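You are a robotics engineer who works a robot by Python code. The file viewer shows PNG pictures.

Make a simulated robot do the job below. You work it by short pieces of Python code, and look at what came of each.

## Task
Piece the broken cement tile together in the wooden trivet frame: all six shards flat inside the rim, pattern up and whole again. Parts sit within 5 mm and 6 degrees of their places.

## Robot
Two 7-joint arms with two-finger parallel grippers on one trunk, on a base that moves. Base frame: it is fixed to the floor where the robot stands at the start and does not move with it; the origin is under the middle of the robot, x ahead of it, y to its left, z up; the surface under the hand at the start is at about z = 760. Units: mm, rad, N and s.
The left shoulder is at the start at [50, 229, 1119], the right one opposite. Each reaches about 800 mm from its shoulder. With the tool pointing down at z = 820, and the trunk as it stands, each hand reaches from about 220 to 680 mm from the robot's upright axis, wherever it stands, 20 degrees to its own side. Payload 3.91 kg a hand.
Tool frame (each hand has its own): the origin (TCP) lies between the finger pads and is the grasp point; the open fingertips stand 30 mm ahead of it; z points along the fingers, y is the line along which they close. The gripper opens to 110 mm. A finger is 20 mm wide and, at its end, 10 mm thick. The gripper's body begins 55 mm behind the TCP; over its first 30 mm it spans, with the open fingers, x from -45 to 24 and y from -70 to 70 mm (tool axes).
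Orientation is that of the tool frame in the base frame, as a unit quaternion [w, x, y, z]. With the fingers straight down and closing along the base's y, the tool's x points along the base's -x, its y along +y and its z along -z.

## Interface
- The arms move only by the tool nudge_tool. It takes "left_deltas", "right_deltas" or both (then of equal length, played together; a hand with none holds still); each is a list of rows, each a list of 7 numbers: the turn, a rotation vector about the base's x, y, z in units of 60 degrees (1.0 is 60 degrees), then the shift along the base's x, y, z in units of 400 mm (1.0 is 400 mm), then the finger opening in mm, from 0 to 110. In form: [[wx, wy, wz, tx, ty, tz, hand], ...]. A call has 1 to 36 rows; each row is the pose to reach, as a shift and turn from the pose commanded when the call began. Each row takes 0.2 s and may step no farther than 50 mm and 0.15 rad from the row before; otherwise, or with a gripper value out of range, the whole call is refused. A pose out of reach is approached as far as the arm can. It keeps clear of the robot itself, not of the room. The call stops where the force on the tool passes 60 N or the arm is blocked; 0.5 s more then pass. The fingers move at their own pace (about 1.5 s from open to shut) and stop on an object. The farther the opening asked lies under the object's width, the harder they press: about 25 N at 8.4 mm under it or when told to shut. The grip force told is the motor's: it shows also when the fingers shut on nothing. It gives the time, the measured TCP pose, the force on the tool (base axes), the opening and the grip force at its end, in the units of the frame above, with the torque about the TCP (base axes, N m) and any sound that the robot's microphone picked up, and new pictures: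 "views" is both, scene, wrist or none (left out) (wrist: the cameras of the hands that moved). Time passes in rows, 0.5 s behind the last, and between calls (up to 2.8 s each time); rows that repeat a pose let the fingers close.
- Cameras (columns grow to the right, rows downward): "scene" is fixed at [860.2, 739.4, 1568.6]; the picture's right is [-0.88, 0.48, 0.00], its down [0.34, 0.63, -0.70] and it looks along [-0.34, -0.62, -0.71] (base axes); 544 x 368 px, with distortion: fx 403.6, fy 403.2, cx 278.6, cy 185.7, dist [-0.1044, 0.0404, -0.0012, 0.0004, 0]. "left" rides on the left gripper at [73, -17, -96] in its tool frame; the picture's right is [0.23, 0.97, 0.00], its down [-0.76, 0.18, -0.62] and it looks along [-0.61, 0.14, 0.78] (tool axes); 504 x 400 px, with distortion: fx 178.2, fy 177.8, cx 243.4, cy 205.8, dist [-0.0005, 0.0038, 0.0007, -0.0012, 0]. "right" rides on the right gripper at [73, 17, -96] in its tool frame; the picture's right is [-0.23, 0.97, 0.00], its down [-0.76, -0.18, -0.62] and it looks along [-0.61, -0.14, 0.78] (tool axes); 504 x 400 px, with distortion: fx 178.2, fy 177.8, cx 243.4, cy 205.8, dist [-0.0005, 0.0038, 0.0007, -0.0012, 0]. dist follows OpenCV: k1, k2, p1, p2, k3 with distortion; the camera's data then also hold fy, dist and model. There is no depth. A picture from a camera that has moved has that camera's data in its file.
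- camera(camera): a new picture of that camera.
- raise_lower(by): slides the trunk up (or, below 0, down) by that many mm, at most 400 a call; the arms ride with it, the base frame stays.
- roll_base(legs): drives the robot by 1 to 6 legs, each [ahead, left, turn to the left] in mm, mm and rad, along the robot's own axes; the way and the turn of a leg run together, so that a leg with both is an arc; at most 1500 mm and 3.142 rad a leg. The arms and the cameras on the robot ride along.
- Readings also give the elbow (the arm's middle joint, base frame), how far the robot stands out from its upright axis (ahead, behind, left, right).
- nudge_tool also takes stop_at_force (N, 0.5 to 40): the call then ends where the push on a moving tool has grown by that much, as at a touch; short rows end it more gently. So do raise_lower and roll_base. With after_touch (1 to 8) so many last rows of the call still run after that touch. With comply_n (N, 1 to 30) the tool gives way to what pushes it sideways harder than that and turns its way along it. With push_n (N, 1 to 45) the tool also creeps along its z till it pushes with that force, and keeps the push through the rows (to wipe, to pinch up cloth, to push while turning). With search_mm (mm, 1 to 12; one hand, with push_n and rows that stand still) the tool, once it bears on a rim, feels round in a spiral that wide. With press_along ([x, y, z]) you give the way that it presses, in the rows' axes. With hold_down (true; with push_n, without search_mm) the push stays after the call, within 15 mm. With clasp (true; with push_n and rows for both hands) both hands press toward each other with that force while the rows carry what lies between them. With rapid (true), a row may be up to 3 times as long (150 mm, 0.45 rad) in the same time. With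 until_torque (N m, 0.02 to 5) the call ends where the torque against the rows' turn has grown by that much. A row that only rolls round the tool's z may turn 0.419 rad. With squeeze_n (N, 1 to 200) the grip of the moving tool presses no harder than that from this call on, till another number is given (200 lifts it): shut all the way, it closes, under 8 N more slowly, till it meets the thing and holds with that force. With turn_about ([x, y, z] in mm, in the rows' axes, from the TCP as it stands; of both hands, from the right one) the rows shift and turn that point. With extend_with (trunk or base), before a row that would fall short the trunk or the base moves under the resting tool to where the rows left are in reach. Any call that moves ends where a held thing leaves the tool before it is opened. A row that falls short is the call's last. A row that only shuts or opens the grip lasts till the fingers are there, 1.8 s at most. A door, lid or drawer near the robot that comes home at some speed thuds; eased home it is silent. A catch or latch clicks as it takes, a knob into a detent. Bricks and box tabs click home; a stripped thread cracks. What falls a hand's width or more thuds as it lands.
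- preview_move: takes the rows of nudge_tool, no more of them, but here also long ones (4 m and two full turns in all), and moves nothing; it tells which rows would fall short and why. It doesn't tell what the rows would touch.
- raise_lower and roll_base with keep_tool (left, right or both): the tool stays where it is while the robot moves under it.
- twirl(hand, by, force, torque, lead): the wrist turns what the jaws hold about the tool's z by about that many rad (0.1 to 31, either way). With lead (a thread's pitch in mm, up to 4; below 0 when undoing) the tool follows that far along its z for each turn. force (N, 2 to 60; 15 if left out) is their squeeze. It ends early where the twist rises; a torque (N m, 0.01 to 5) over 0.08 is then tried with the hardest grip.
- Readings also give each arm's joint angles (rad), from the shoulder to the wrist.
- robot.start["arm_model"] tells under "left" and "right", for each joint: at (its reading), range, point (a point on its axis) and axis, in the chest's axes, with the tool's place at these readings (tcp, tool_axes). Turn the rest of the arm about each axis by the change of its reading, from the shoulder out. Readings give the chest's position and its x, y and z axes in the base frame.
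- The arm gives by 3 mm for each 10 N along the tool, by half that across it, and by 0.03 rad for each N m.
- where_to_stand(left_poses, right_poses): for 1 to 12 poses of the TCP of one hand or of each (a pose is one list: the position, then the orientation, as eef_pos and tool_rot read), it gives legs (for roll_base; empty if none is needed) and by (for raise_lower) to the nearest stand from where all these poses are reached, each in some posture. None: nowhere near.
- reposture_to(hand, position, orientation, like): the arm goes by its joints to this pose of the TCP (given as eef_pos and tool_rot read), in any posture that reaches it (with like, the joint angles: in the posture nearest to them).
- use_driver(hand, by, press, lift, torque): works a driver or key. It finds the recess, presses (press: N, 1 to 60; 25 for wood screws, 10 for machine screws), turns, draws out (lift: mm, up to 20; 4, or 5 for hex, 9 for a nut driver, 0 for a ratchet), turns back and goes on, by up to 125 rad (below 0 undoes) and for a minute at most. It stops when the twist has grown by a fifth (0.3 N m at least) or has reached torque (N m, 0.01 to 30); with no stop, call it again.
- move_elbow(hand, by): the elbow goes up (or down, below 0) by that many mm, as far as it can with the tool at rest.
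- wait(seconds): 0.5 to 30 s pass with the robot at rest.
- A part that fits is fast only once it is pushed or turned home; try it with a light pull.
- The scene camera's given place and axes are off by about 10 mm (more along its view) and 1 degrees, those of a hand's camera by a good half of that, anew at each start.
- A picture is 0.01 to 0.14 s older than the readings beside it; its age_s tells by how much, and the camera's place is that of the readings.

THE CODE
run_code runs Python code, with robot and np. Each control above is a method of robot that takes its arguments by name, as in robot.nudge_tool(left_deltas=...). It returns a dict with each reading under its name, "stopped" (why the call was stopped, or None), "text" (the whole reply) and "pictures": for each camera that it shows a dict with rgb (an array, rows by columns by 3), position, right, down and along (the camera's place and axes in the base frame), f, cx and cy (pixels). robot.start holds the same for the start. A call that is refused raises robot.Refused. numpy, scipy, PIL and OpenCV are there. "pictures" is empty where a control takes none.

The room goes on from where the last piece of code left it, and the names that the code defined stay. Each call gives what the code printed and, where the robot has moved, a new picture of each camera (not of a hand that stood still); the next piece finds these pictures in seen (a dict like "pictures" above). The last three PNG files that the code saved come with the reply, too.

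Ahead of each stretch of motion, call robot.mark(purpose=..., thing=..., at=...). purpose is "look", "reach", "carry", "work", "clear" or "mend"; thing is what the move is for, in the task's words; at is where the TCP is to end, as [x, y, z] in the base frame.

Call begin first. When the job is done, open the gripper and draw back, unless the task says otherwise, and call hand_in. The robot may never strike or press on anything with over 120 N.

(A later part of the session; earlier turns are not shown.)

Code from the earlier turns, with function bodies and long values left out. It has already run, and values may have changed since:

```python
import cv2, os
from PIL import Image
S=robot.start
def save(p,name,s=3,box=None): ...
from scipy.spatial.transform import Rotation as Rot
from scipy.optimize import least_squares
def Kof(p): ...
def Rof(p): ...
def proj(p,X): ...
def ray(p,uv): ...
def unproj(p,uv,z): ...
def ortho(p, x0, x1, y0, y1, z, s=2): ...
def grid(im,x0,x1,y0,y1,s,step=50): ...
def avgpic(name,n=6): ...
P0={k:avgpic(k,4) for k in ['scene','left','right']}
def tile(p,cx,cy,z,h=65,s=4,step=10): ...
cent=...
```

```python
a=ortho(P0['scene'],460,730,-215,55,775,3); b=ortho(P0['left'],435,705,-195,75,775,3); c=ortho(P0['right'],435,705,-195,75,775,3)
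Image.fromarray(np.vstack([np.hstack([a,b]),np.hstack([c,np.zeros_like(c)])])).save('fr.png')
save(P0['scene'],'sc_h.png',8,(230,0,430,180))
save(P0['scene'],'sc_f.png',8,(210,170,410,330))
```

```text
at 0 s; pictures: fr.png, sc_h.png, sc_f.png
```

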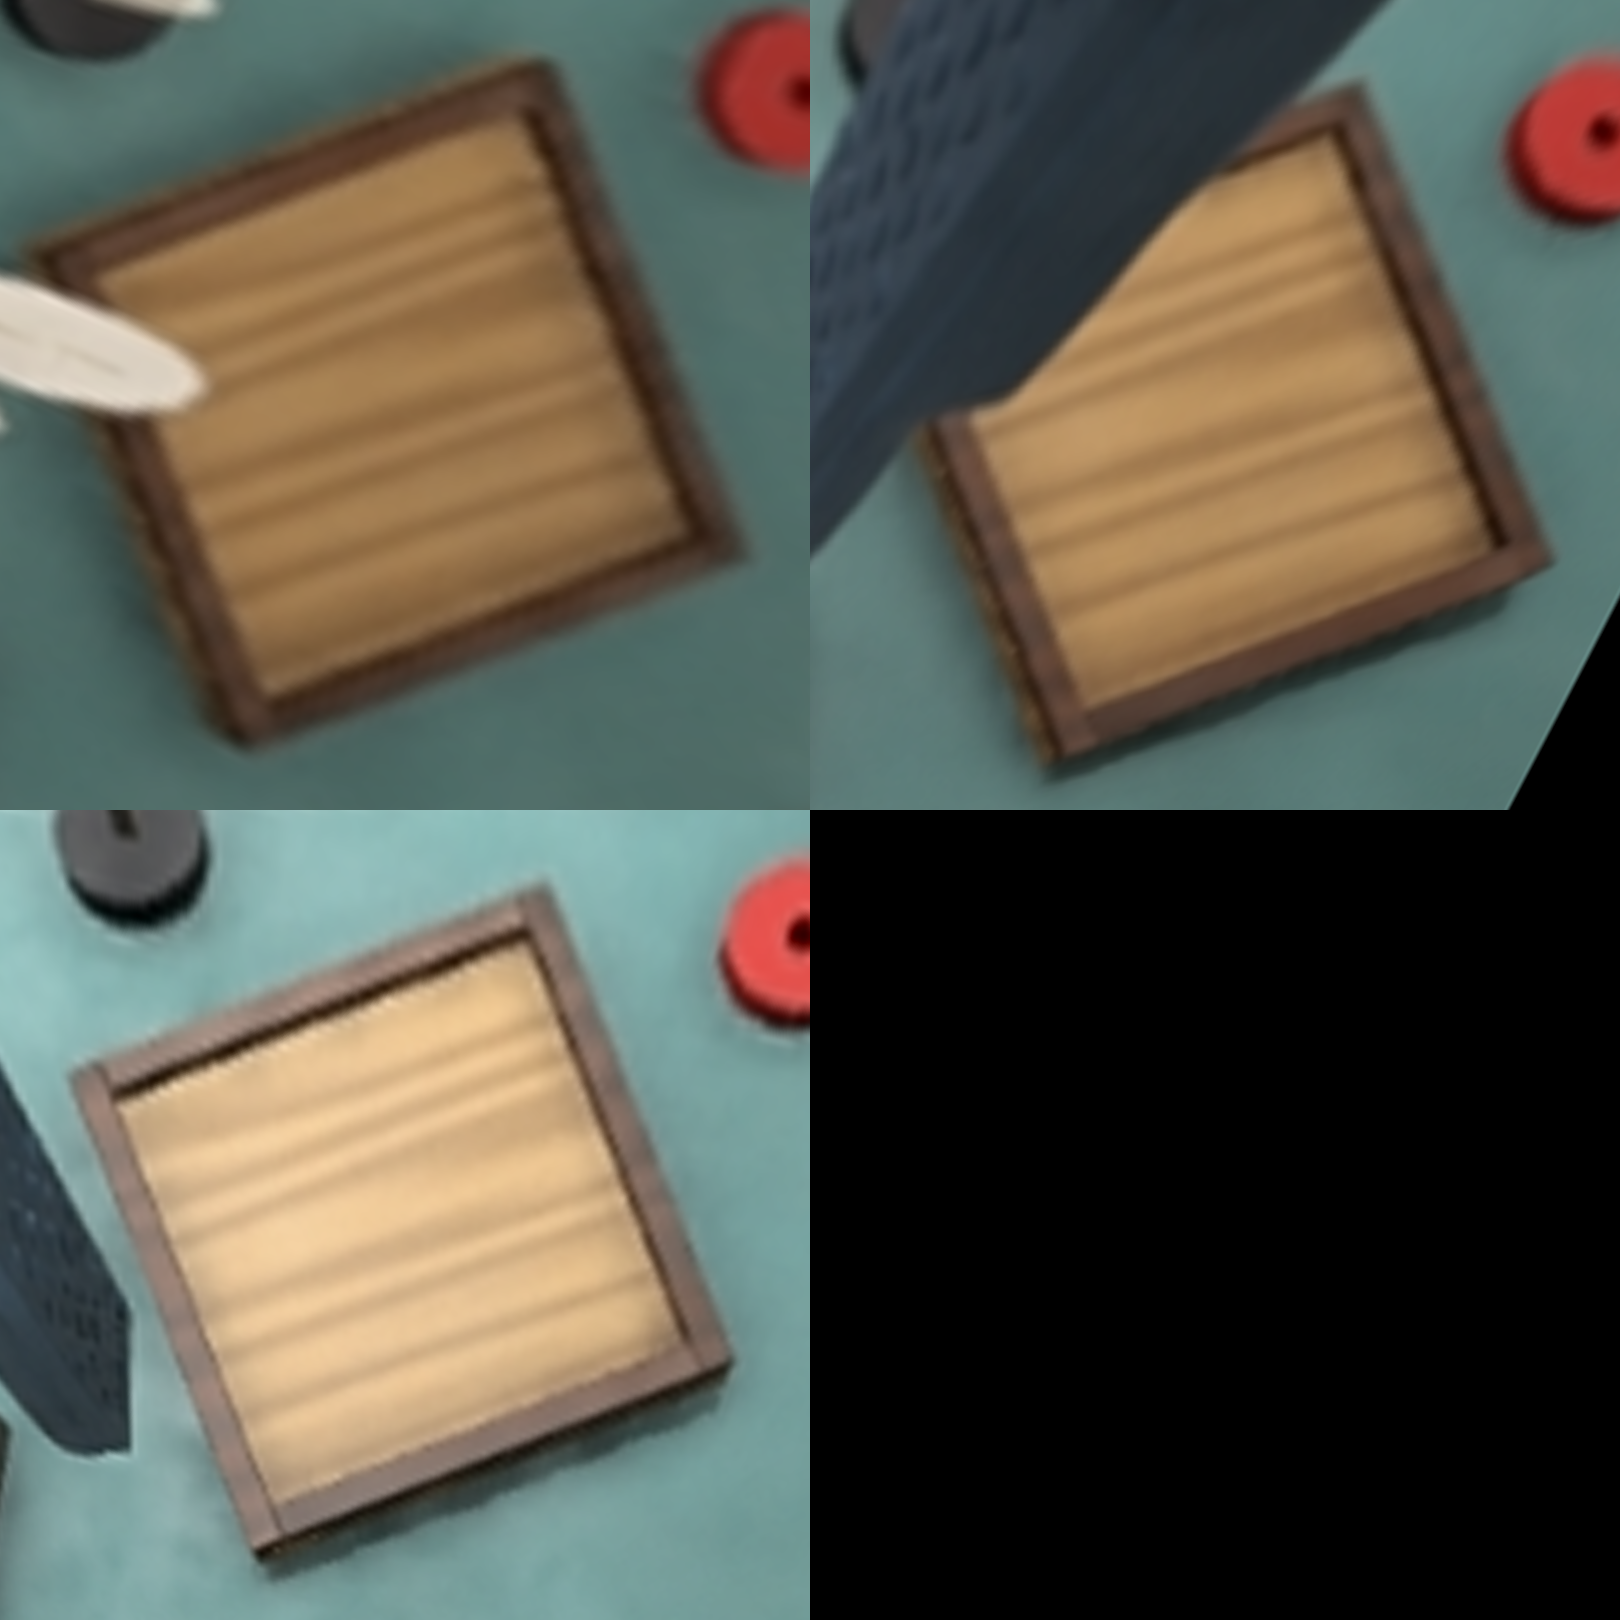

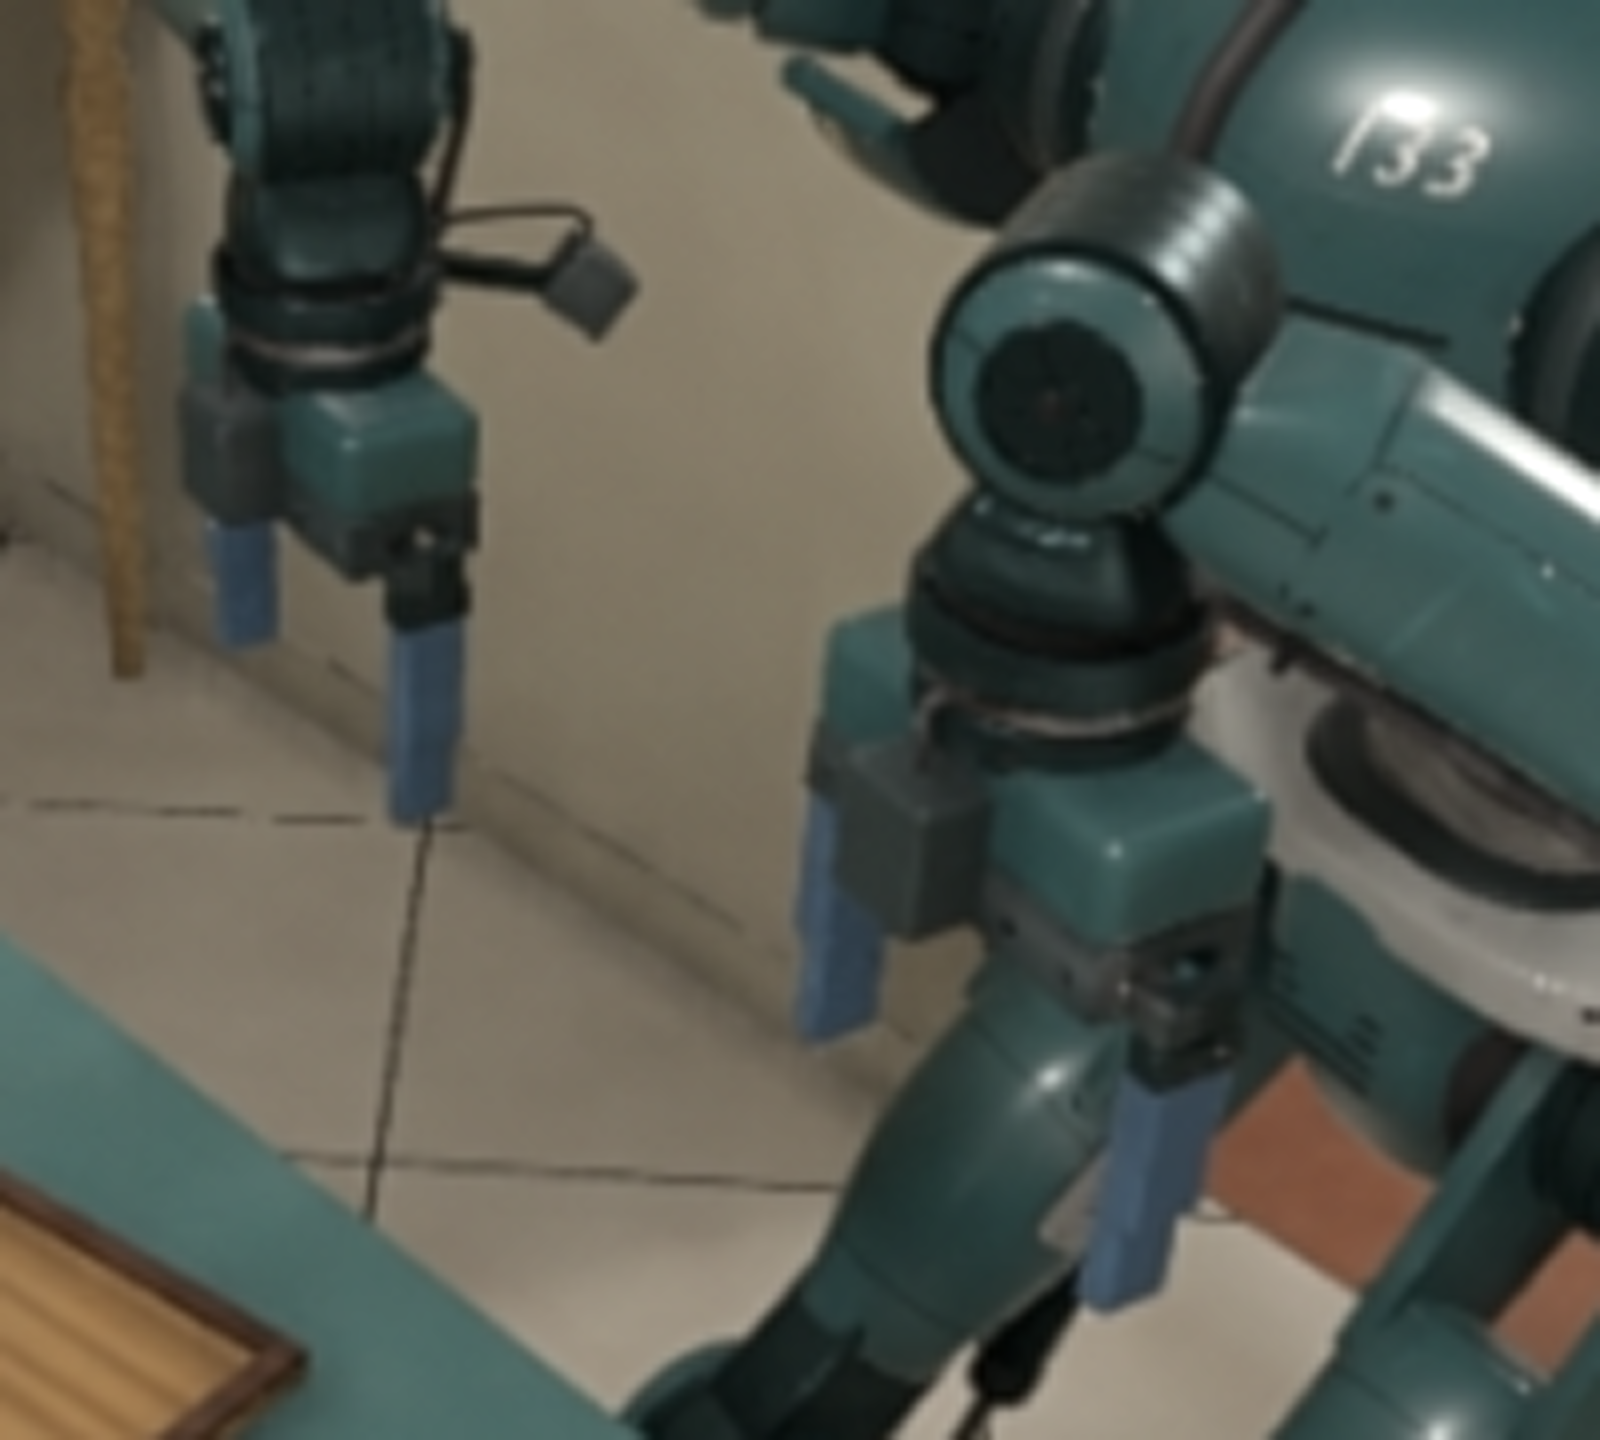

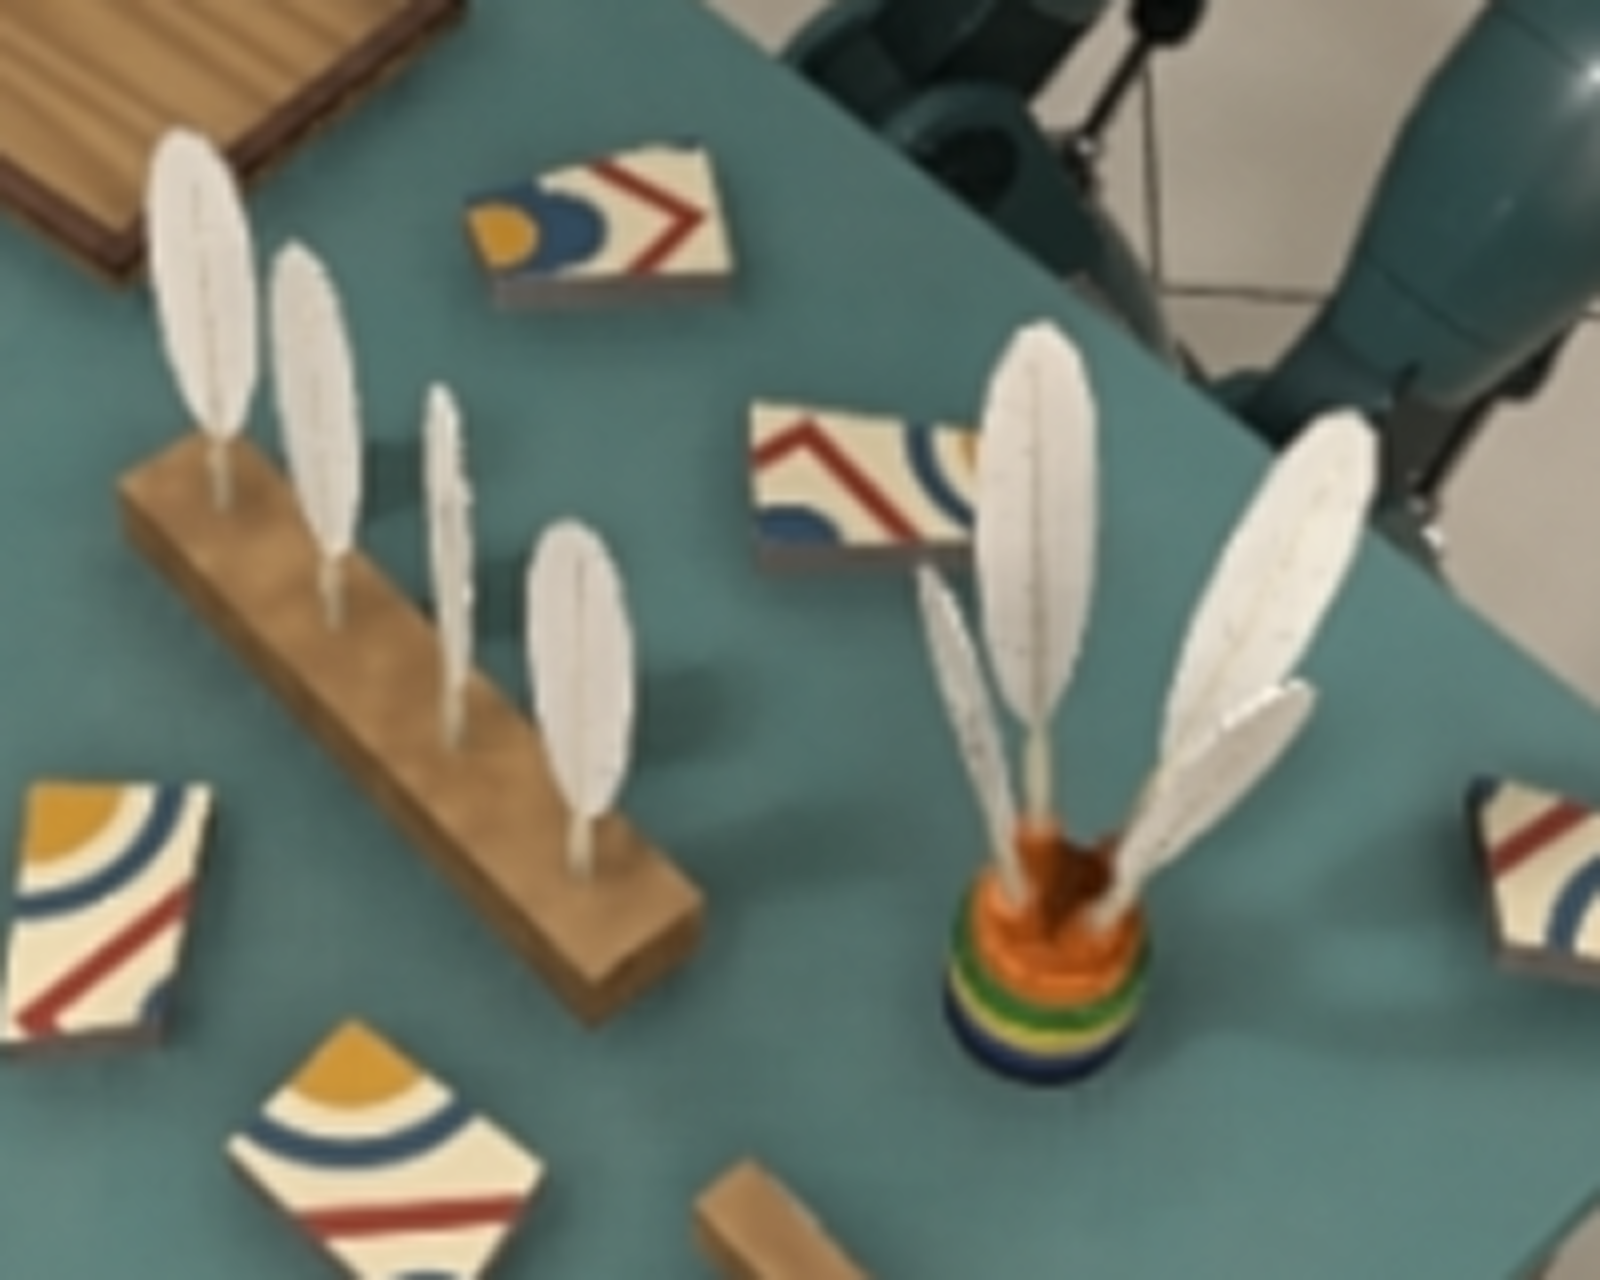

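```python
obs=[] # (cam,name,uv,sigma)
def addt(cam,sh,d,sig=0.5):
    cx,cy=cent[cam][sh]
    for n,(c,r) in d.items():
        obs.append((cam,n,proj(P0[cam],[cx+65-r/4,cy+65-c/4,775]),sig))
addt('scene','A',dict(a0=(115,352),a1=(355,447),aR=(226,382)))
addt('scene','A',dict(a2=(410,103),a3=(250,75)),1)
addt('left','A',dict(a0=(110,376),a1=(338,462),a2=(396,122),a3=(250,98),aR=(211,398)))
addt('right','A',dict(a0=(123,356),a1=(347,442),a2=(399,112),a3=(253,85),aR=(218,380)))
addt('scene','B',dict(b1=(433,185),b2=(235,75),bR=(373,233)))
addt('left','B',dict(b0=(199,466),b1=(441,172),b2=(246,63),b3=(87,372),bR=(381,219)))
addt('right','B',dict(b0=(213,449),b1=(436,165),b2=(248,62),bR=(382,212)))
addt('scene','C',dict(c0=(103,295),c1=(232,410),c2=(432,250),c3=(243,128)))
addt('left','C',dict(c0=(88,298),c1=(220,410),c2=(428,255),c3=(238,130)))
addt('scene','D',dict(d0=(454,308),d1=(377,119),d2=(77,222),d3=(198,416)))
addt('left','D',dict(d2=(85,207),d3=(197,405)),1)
addt('right','D',dict(d0=(431,320),d1=(356,128),d2=(85,222),d3=(200,408)),1)
addt('scene','E',dict(e0=(447,253),e1=(153,90),e2=(88,253),e3=(345,440)))
addt('left','E',dict(e3=(325,440)),1)
addt('scene','F',dict(f0=(358,130),f1=(72,250),f2=(195,412),f3=(476,328)))
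def addo(cam,x1,y1,s,z,d,sig=0.5):
    for n,(c,r) in d.items(): obs.append((cam,n,proj(P0[cam],[x1-r/s,y1-c/s,z]),sig))
addo('scene',730,55,3,775,dict(R0=(256,752),R1=(750,560),R2=(556,66),R3=(62,260)))
addo('left',705,75,3,775,dict(R0=(255,758),R1=(746,565),R2=(555,80)))
addo('right',705,75,3,775,dict(R0=(254,738),R1=(735,550),R2=(548,70),R3=(68,262)))
addo('scene',850,650,1.5,772,dict(red=(1301,227),yel=(865,56),T0=(219,810)))
addo('left',850,650,1.5,772,dict(red=(1264,279),yel=(846,113),T0=(228,857)))
addo('right',850,650,1.5,772,dict(red=(1265,275)))
def addp(cam,s,ox,oy,d,sig=0.5):
    for n,(c,r) in d.items(): obs.append((cam,n,np.array([(c+.5)/s-.5+ox,(r+.5)/s-.5+oy]),sig))
addp('scene',3,0,0,dict(T1=(567,254),T2=(199,408)),0.7)
addp('right',3,0,0,dict(T1=(178,626),h2=(1229,583),h3=(1320,555),h4=(1421,525)),0.7)
addp('left',3,0,0,dict(h1=(574,599),h2=(638,600),h3=(702,602),h4=(766,604),t4=(776,757),t3=(698,752)),0.7)
addp('right',3,0,0,dict(t2=(1476,760)),2)
addp('scene',8,210,170,dict(h1=(222,510),h2=(334,627),h3=(453,748),h4=(580,875),t4=(570,520),t3=(438,382),t2=(290,242)),0.7)
known={}
for h in ['left','right']:
    t=np.array(S[h+'_eef_pos'])
    known[h+'+']=t+[0,65,-30]; known[h+'-']=t+[0,-55,-30]
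addp('scene',8,230,0,{'right+':(427,824),'right-':(252,646),'left+':(1130,1307),'left-':(843,1040)},0.8)
def corr(p,q):
    r=dict(p); R=Rof(p)@Rot.from_rotvec(q[:3]).as_matrix().T
    r['right'],r['down'],r['along']=R; r['position']=p['position']+q[3:6]; return r
names=sorted({o[1] for o in obs}-set(known))
cams=['scene','left','right']
def zg(n):
    if n[0] in 'abcdef' and len(n)==2: return 0
    return {'R':1,'T':2,'h':3}.get(n[0])
X0=[]
for n in names:
    o=[o for o in obs if o[1]==n][-1]; X0.append(unproj(P0[o[0]],o[2],900 if n[0]=='t' else 775)[0])
def unpack(v):
    C={k:corr(P0[k],v[6*i:6*i+6]) for i,k in enumerate(cams)}
    X=dict(zip(names,v[22:].reshape(-1,3))); X.update(known); return C,X
def res(v):
    C,X=unpack(v); r=[]
    for c,n,uv,s in obs: r+=list((proj(C[c],X[n])-uv)/s)
    for n in names:
        if zg(n) is not None: r.append((X[n][2]-v[18+zg(n)])/0.05)
    r+=list(v[:18]/np.array([.017]*3+[12]*3+([.007]*3+[3.5]*3)*2))
    r.append((v[20]-760)/8)
    return np.array(r)
sol=least_squares(res,np.r_[np.zeros(18),775,775,760,790,np.ravel(X0)],loss='soft_l1',x_scale='jac')
C0,X=unpack(sol.x); np.set_printoptions(precision=3,suppress=True,linewidth=160)
print(sol.x[:18].reshape(3,6),sol.x[18:22],sol.cost)
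for n in names: print(n,X[n].round(1),[ (o[0][0],(proj(C0[o[0]],X[n])-o[2]).round(1).tolist()) for o in obs if o[1]==n])
for n in known: print(n,[ (o[0][0],(proj(C0[o[0]],X[n])-o[2]).round(1).tolist()) for o in obs if o[1]==n])
for s in 'abcdef':
    V=np.array([X[s+str(i)][:2] for i in range(4)]); E=np.roll(V,-1,0)-V
    an=np.degrees(np.arctan2(E[:,1],E[:,0]))
    print(s,np.linalg.norm(E,axis=1).round(1),(180-(an-np.roll(an,1))%360).round(1),an.round(1))
V=np.array([X['R'+str(i)][:2] for i in range(4)]); E=np.roll(V,-1,0)-V;print(np.linalg.norm(E,axis=1),np.degrees(np.arctan2(E[:,1],E[:,0])),V.mean(0))
```

```text
[[  0.009   0.004  -0.011 -14.416  -5.482 -11.087]
 [  0.002  -0.004  -0.002   7.155   0.939  -2.153]
 [  0.014   0.     -0.002   0.878  -4.133   2.98 ]] [774.498 774.491 755.463 785.782] 22.89588000344484
R0 [461.3  -8.5 774.5] [('s', [0.3, 0.1]), ('l', [-0.4, 0.6]), ('r', [0.1, -0.2])]
R1 [ 523.5 -170.4  774.5] [('s', [-0.2, -0.2]), ('l', [0.1, -0.1]), ('r', [0.1, -0.0])]
R2 [ 685.4 -108.2  774.5] [('s', [-0.1, -0.1]), ('l', [0.1, -0.1]), ('r', [0.0, -0.1])]
R3 [623.4  53.8 774.5] [('s', [0.1, 0.3]), ('r', [-0.2, 0.0])]
T0 [286.2 510.  755.5] [('s', [0.1, -0.2]), ('l', [0.0, 0.1])]
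T1 [ 499.1 -568.6  755.5] [('s', [-0.3, 0.3]), ('r', [-0.1, -0.2])]
T2 [ 955.6 -476.7  755.5] [('s', [0.0, 0.0])]
a0 [449.7 152.2 774.5] [('s', [0.2, -0.4]), ('l', [-0.1, 0.2]), ('r', [0.1, 0.0])]
a1 [427.6  95.  774.5] [('s', [-0.1, 0.1]), ('l', [-0.3, -0.1]), ('r', [0.3, 0.1])]
a2 [511.7  81.1 774.5] [('s', [-0.0, 0.1]), ('l', [0.1, -0.3]), ('r', [0.0, 0.3])]
a3 [518.3 118.  774.5] [('s', [-0.2, -0.5]), ('l', [0.4, -0.0]), ('r', [-0.2, -0.0])]
aR [443.4 127.3 774.5] [('s', [0.2, 0.3]), ('l', [0.1, -0.1]), ('r', [-0.2, 0.1])]
b0 [400.8 260.6 774.5] [('l', [-0.7, 0.2]), ('r', [0.2, -0.1])]
b1 [473.  202.  774.5] [('s', [-0.2, 0.0]), ('l', [0.4, -0.1]), ('r', [-0.2, -0.1])]
b2 [500.  250.7 774.5] [('s', [0.0, 0.1]), ('l', [0.4, -0.2]), ('r', [-0.3, 0.1])]
b3 [423.7 289.6 774.5] [('l', [-0.0, 0.0])]
bR [461.3 216.4 774.5] [('s', [-0.3, -0.1]), ('l', [0.1, -0.1]), ('r', [0.0, 0.0])]
c0 [350.  505.6 774.5] [('s', [0.5, 0.3]), ('l', [-0.6, -0.1])]
c1 [322.  473.6 774.5] [('s', [0.1, 0.2]), ('l', [-0.2, -0.1])]
c2 [360.6 422.7 774.5] [('s', [-0.1, -0.4]), ('l', [0.2, 0.2])]
c3 [391.7 469.6 774.5] [('s', [-0.1, -0.0]), ('l', [0.1, -0.0])]
d0 [679.  334.2 774.5] [('s', [0.2, 0.0]), ('r', [-0.2, 0.9])]
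d1 [725.9 352.6 774.5] [('s', [0.0, 0.0]), ('r', [-0.2, 0.0])]
d2 [701.9 425.5 774.5] [('s', [-0.4, -0.1]), ('l', [0.3, -0.2]), ('r', [1.0, -0.5])]
d3 [653.8 396.3 774.5] [('s', [-0.3, -0.1]), ('l', [-0.2, 0.2]), ('r', [1.5, -0.5])]
e0 [726.2 224.  774.5] [('s', [0.0, -0.0])]
e1 [766.9 295.4 774.5] [('s', [0.0, -0.0])]
e2 [727.1 311.6 774.5] [('s', [0.0, -0.0])]
e3 [680.4 249.3 774.5] [('s', [0.1, -0.0]), ('l', [-0.2, 0.4])]
f0 [ 840.3 -188.1  774.5] [('s', [0.0, 0.0])]
f1 [ 811.7 -118.8  774.5] [('s', [0.0, 0.0])]
f2 [ 771.9 -148.3  774.5] [('s', [0.0, 0.0])]
f3 [ 791.7 -216.2  774.5] [('s', [0.0, 0.0])]
h1 [639.1 169.1 785.8] [('l', [0.3, 0.0]), ('s', [-0.1, -0.3])]
h2 [628.6 223.6 785.8] [('r', [-0.2, -0.2]), ('l', [0.6, 0.3]), ('s', [-0.1, -0.4])]
h3 [617.9 277.3 785.8] [('r', [-0.1, -0.1]), ('l', [0.4, 0.1]), ('s', [-0.1, -0.3])]
h4 [607.1 331.3 785.8] [('r', [-0.2, -0.2]), ('l', [0.3, -0.0]), ('s', [-0.1, -0.0])]
red [ 674.6 -196.   766.8] [('s', [0.0, 0.3]), ('l', [-0.1, -0.1]), ('r', [0.1, 0.2])]
t2 [629.9 218.9 947. ] [('r', [-1.0, 5.9]), ('s', [0.4, 0.1])]
t3 [617.4 278.  944.8] [('l', [-1.2, 0.4]), ('s', [0.9, 0.6])]
t4 [610.3 329.  944.7] [('l', [-0.2, 0.1]), ('s', [0.2, 0.1])]
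yel [789.2  84.7 766.1] [('s', [-0.0, -0.0]), ('l', [0.0, -0.0])]
left+ [('s', [-0.6, 0.3])]
left- [('s', [0.0, -0.0])]
right+ [('s', [-0.2, -0.5])]
right- [('s', [0.3, 0.2])]
a [61.2 85.3 37.5 76.7] [ 84.7  78.3  90.6 106.4] [-111.1   -9.4   79.9  153.5]
b [92.9 55.6 85.7 37. ] [ 90.8  80.   88.  101.2] [ -39.1   61.   153.  -128.3]
c [42.6 63.9 56.3 55.1] [ 90.4 101.5  70.7  97.3] [-131.2  -52.8   56.5  139.2]
d [50.4 76.8 56.2 67. ] [90.8 93.1 77.  99.1] [  21.3  108.3 -148.8  -67.9]
e [82.2 43.1 77.8 52.4] [ 90.8  82.5 104.7  82.1] [  60.3  157.9 -126.8  -28.9]
f [74.9 49.6 70.8 56.2] [ 97.7  75.9 110.2  76.2] [ 112.4 -143.5  -73.7   30.1]
[173.511 173.403 173.408 173.606] [ -68.978   21.038  110.955 -158.996] [573.38  -58.328]
at 0 s; pictures: none, as the robot has not moved
```

```python
def Rtool(psi): return Rot.from_euler('z',psi,degrees=True)*Rot.from_quat([0,1,0,0])
def quat(R): q=R.as_quat(); return [q[3],q[0],q[1],q[2]]
def pose(p,psi): return [float(x) for x in list(p)+quat(Rtool(psi))]
cen={s.upper():np.mean([X[s+str(i)] for i in range(4)],0) for s in 'abcdef'}
print(cen)
L=[pose([*cen[s][:2],797],ps) for s,ps in [('B',50),('C',140),('D',111),('E',60)]]+[pose([620,-100,808],111),pose([530,-110,808],111)]
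Rr=[pose([*cen['F'][:2],797],-60),pose([600,-20,808],-69)]
for a in [dict(left_poses=L,right_poses=Rr),dict(left_poses=L),dict(right_poses=Rr),dict(right_poses=[pose([900,-150,797],-60)],left_poses=[pose([820,290,797],60)]),dict(right_poses=[pose([860,-150,797],-60)],left_poses=[pose([780,290,797],60)])]:
    r=robot.where_to_stand(**a); print(r['text'])
save(P0['scene'],'legs.png',6,(290,60,500,260))
def tri(ps,uvs):
    A=np.zeros((3,3));b=np.zeros(3)
    for p,uv in zip(ps,uvs):
        d=ray(p,uv)[0]; M=np.eye(3)-np.outer(d,d); A+=M;b+=M@p['position']
    x=np.linalg.solve(A,b); return x,[ (proj(p,x)-uv).round(1) for p,uv in zip(ps,uvs)]
print(tri([C0['scene'],C0['right']],[(318,186),(198,8)]))
print(unproj(C0['right'],[(358,32),(178,129)],0))
```

```text
{'A': array([476.798, 111.57 , 774.497]), 'B': array([449.392, 250.714, 774.498]), 'C': array([356.088, 467.892, 774.498]), 'D': array([690.134, 377.165, 774.497]), 'E': array([725.157, 270.098, 774.498]), 'F': array([ 803.892, -167.844,  774.498])}
legs: [[225.0, 0.0, 0.0], [0.0, 0.0, 0.262]]
by: 0.0
legs: [[150.0, -75.0, 0.0], [0.0, 0.0, -0.262]]
by: -100.0
legs: [[225.0, 0.0, 0.0], [0.0, 0.0, 0.262]]
by: 0.0
legs: None
by: None
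legs: [[225.0, 75.0, 0.0], [0.0, 0.0, 0.262]]
by: -100.0
(array([ 190.076, -145.506,  442.593]), [array([-3.8,  0.2]), array([ 0.7, -8.7])])
[[ 342.213  460.382    0.   ]
 [ 534.223 -500.65     0.   ]]
at 0 s; pictures: scene, legs.png
```

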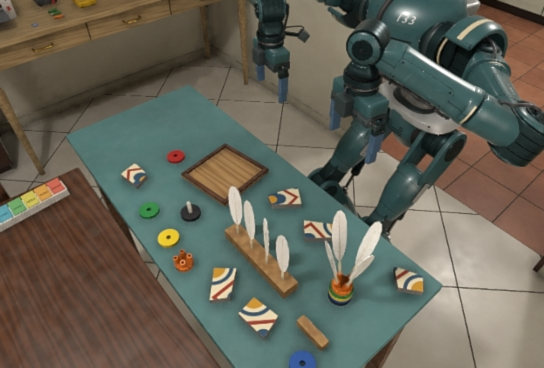

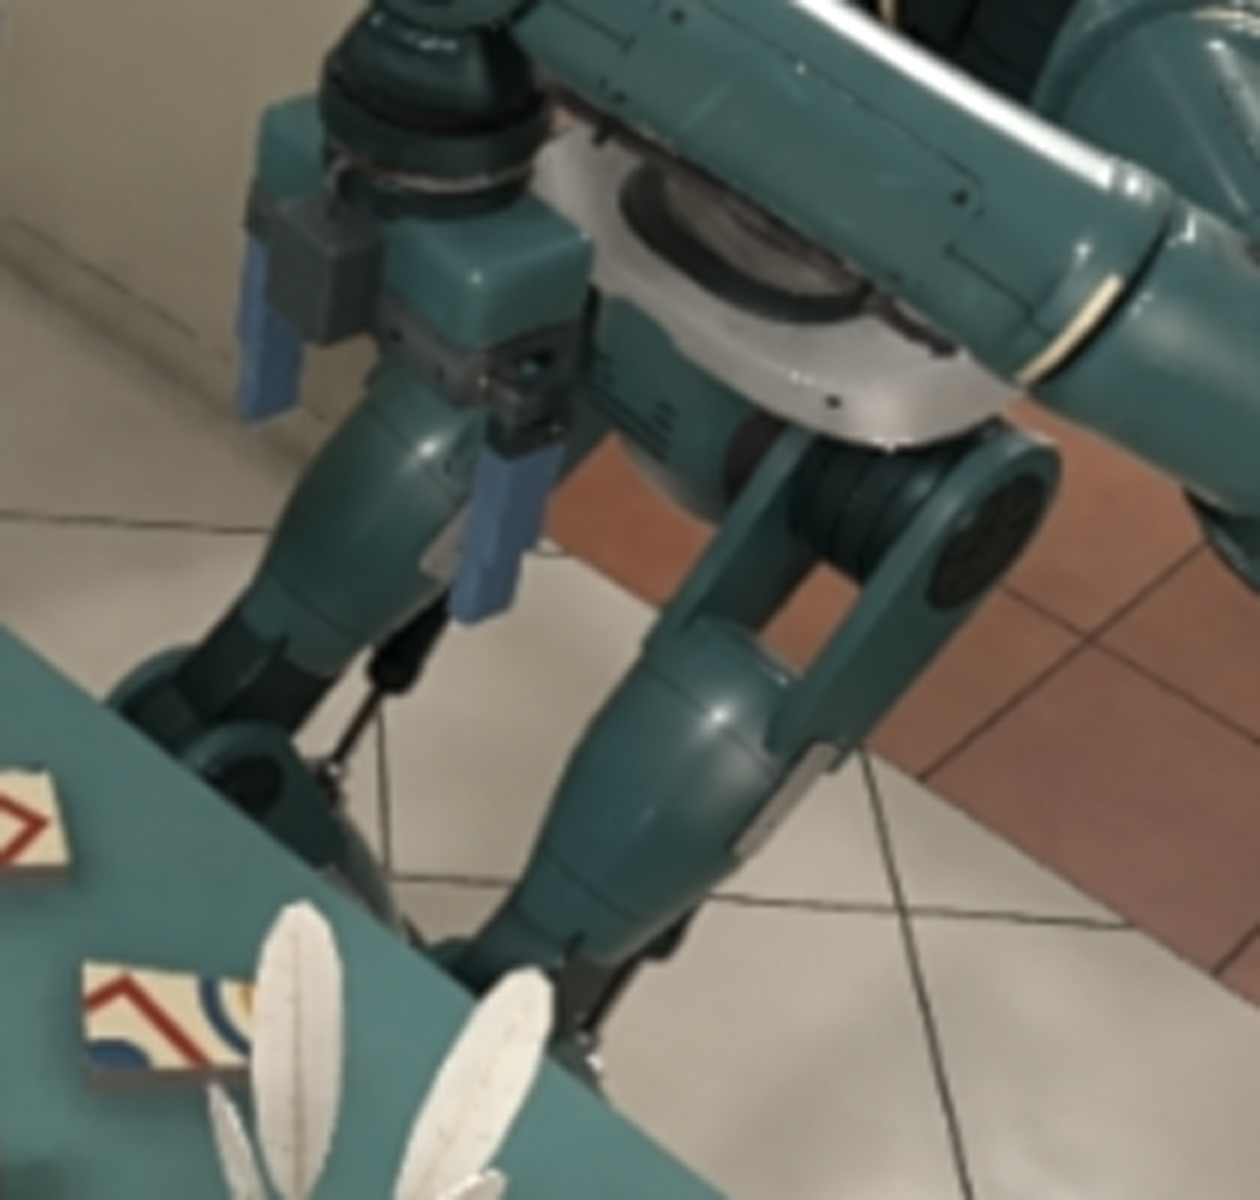

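```python
def Rq(q): return Rot.from_quat([q[1],q[2],q[3],q[0]])
def zoom(p,box,s,lines=(),gain=1):
    im=np.clip(p['rgb'][box[1]:box[3],box[0]:box[2]].astype(float)*gain,0,255).astype(np.uint8)
    im=cv2.resize(im,None,fx=s,fy=s,interpolation=cv2.INTER_CUBIC)
    for l in lines:
        q=((np.asarray(l)-box[:2]+.5)*s-.5)
        cv2.polylines(im,[(q*16).astype(np.int32)],False,(255,0,255),1,cv2.LINE_AA,4)
    return im
for h,boxes in [('left',[(100,135,200,245),(295,165,395,275)]),('right',[(110,170,210,280),(305,135,405,245)])]:
    R=Rq(S[h+'_tool_rot']);t=np.array(S[h+'_eef_pos']);ls=[]
    for sg in (1,-1):
        ls.append(proj(C0[h],R.apply([[10,sg*55,-40],[10,sg*55,30],[-10,sg*55,30],[-10,sg*55,-40]])+t))
        ls.append(proj(C0[h],R.apply([[10,sg*55,30],[10,sg*65,30],[10,sg*65,0]])+t))
    Image.fromarray(np.hstack([zoom(P0[h],b,8,ls,1.5) for b in boxes])).save('fin_'+h+'.png')
save(P0['left'],'sh.png',10,(270,150,390,280))
print(os.listdir('pics')[:10])
```

```text
['001_scene.png', '007_left.json', '001_right.png', '012_right.png', '019_scene.json', '011_right.json', '000_scene.png', '010_right.json', '000_left.json', '001_right.json']
at 0 s; pictures: fin_left.png, fin_right.png, sh.png
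```

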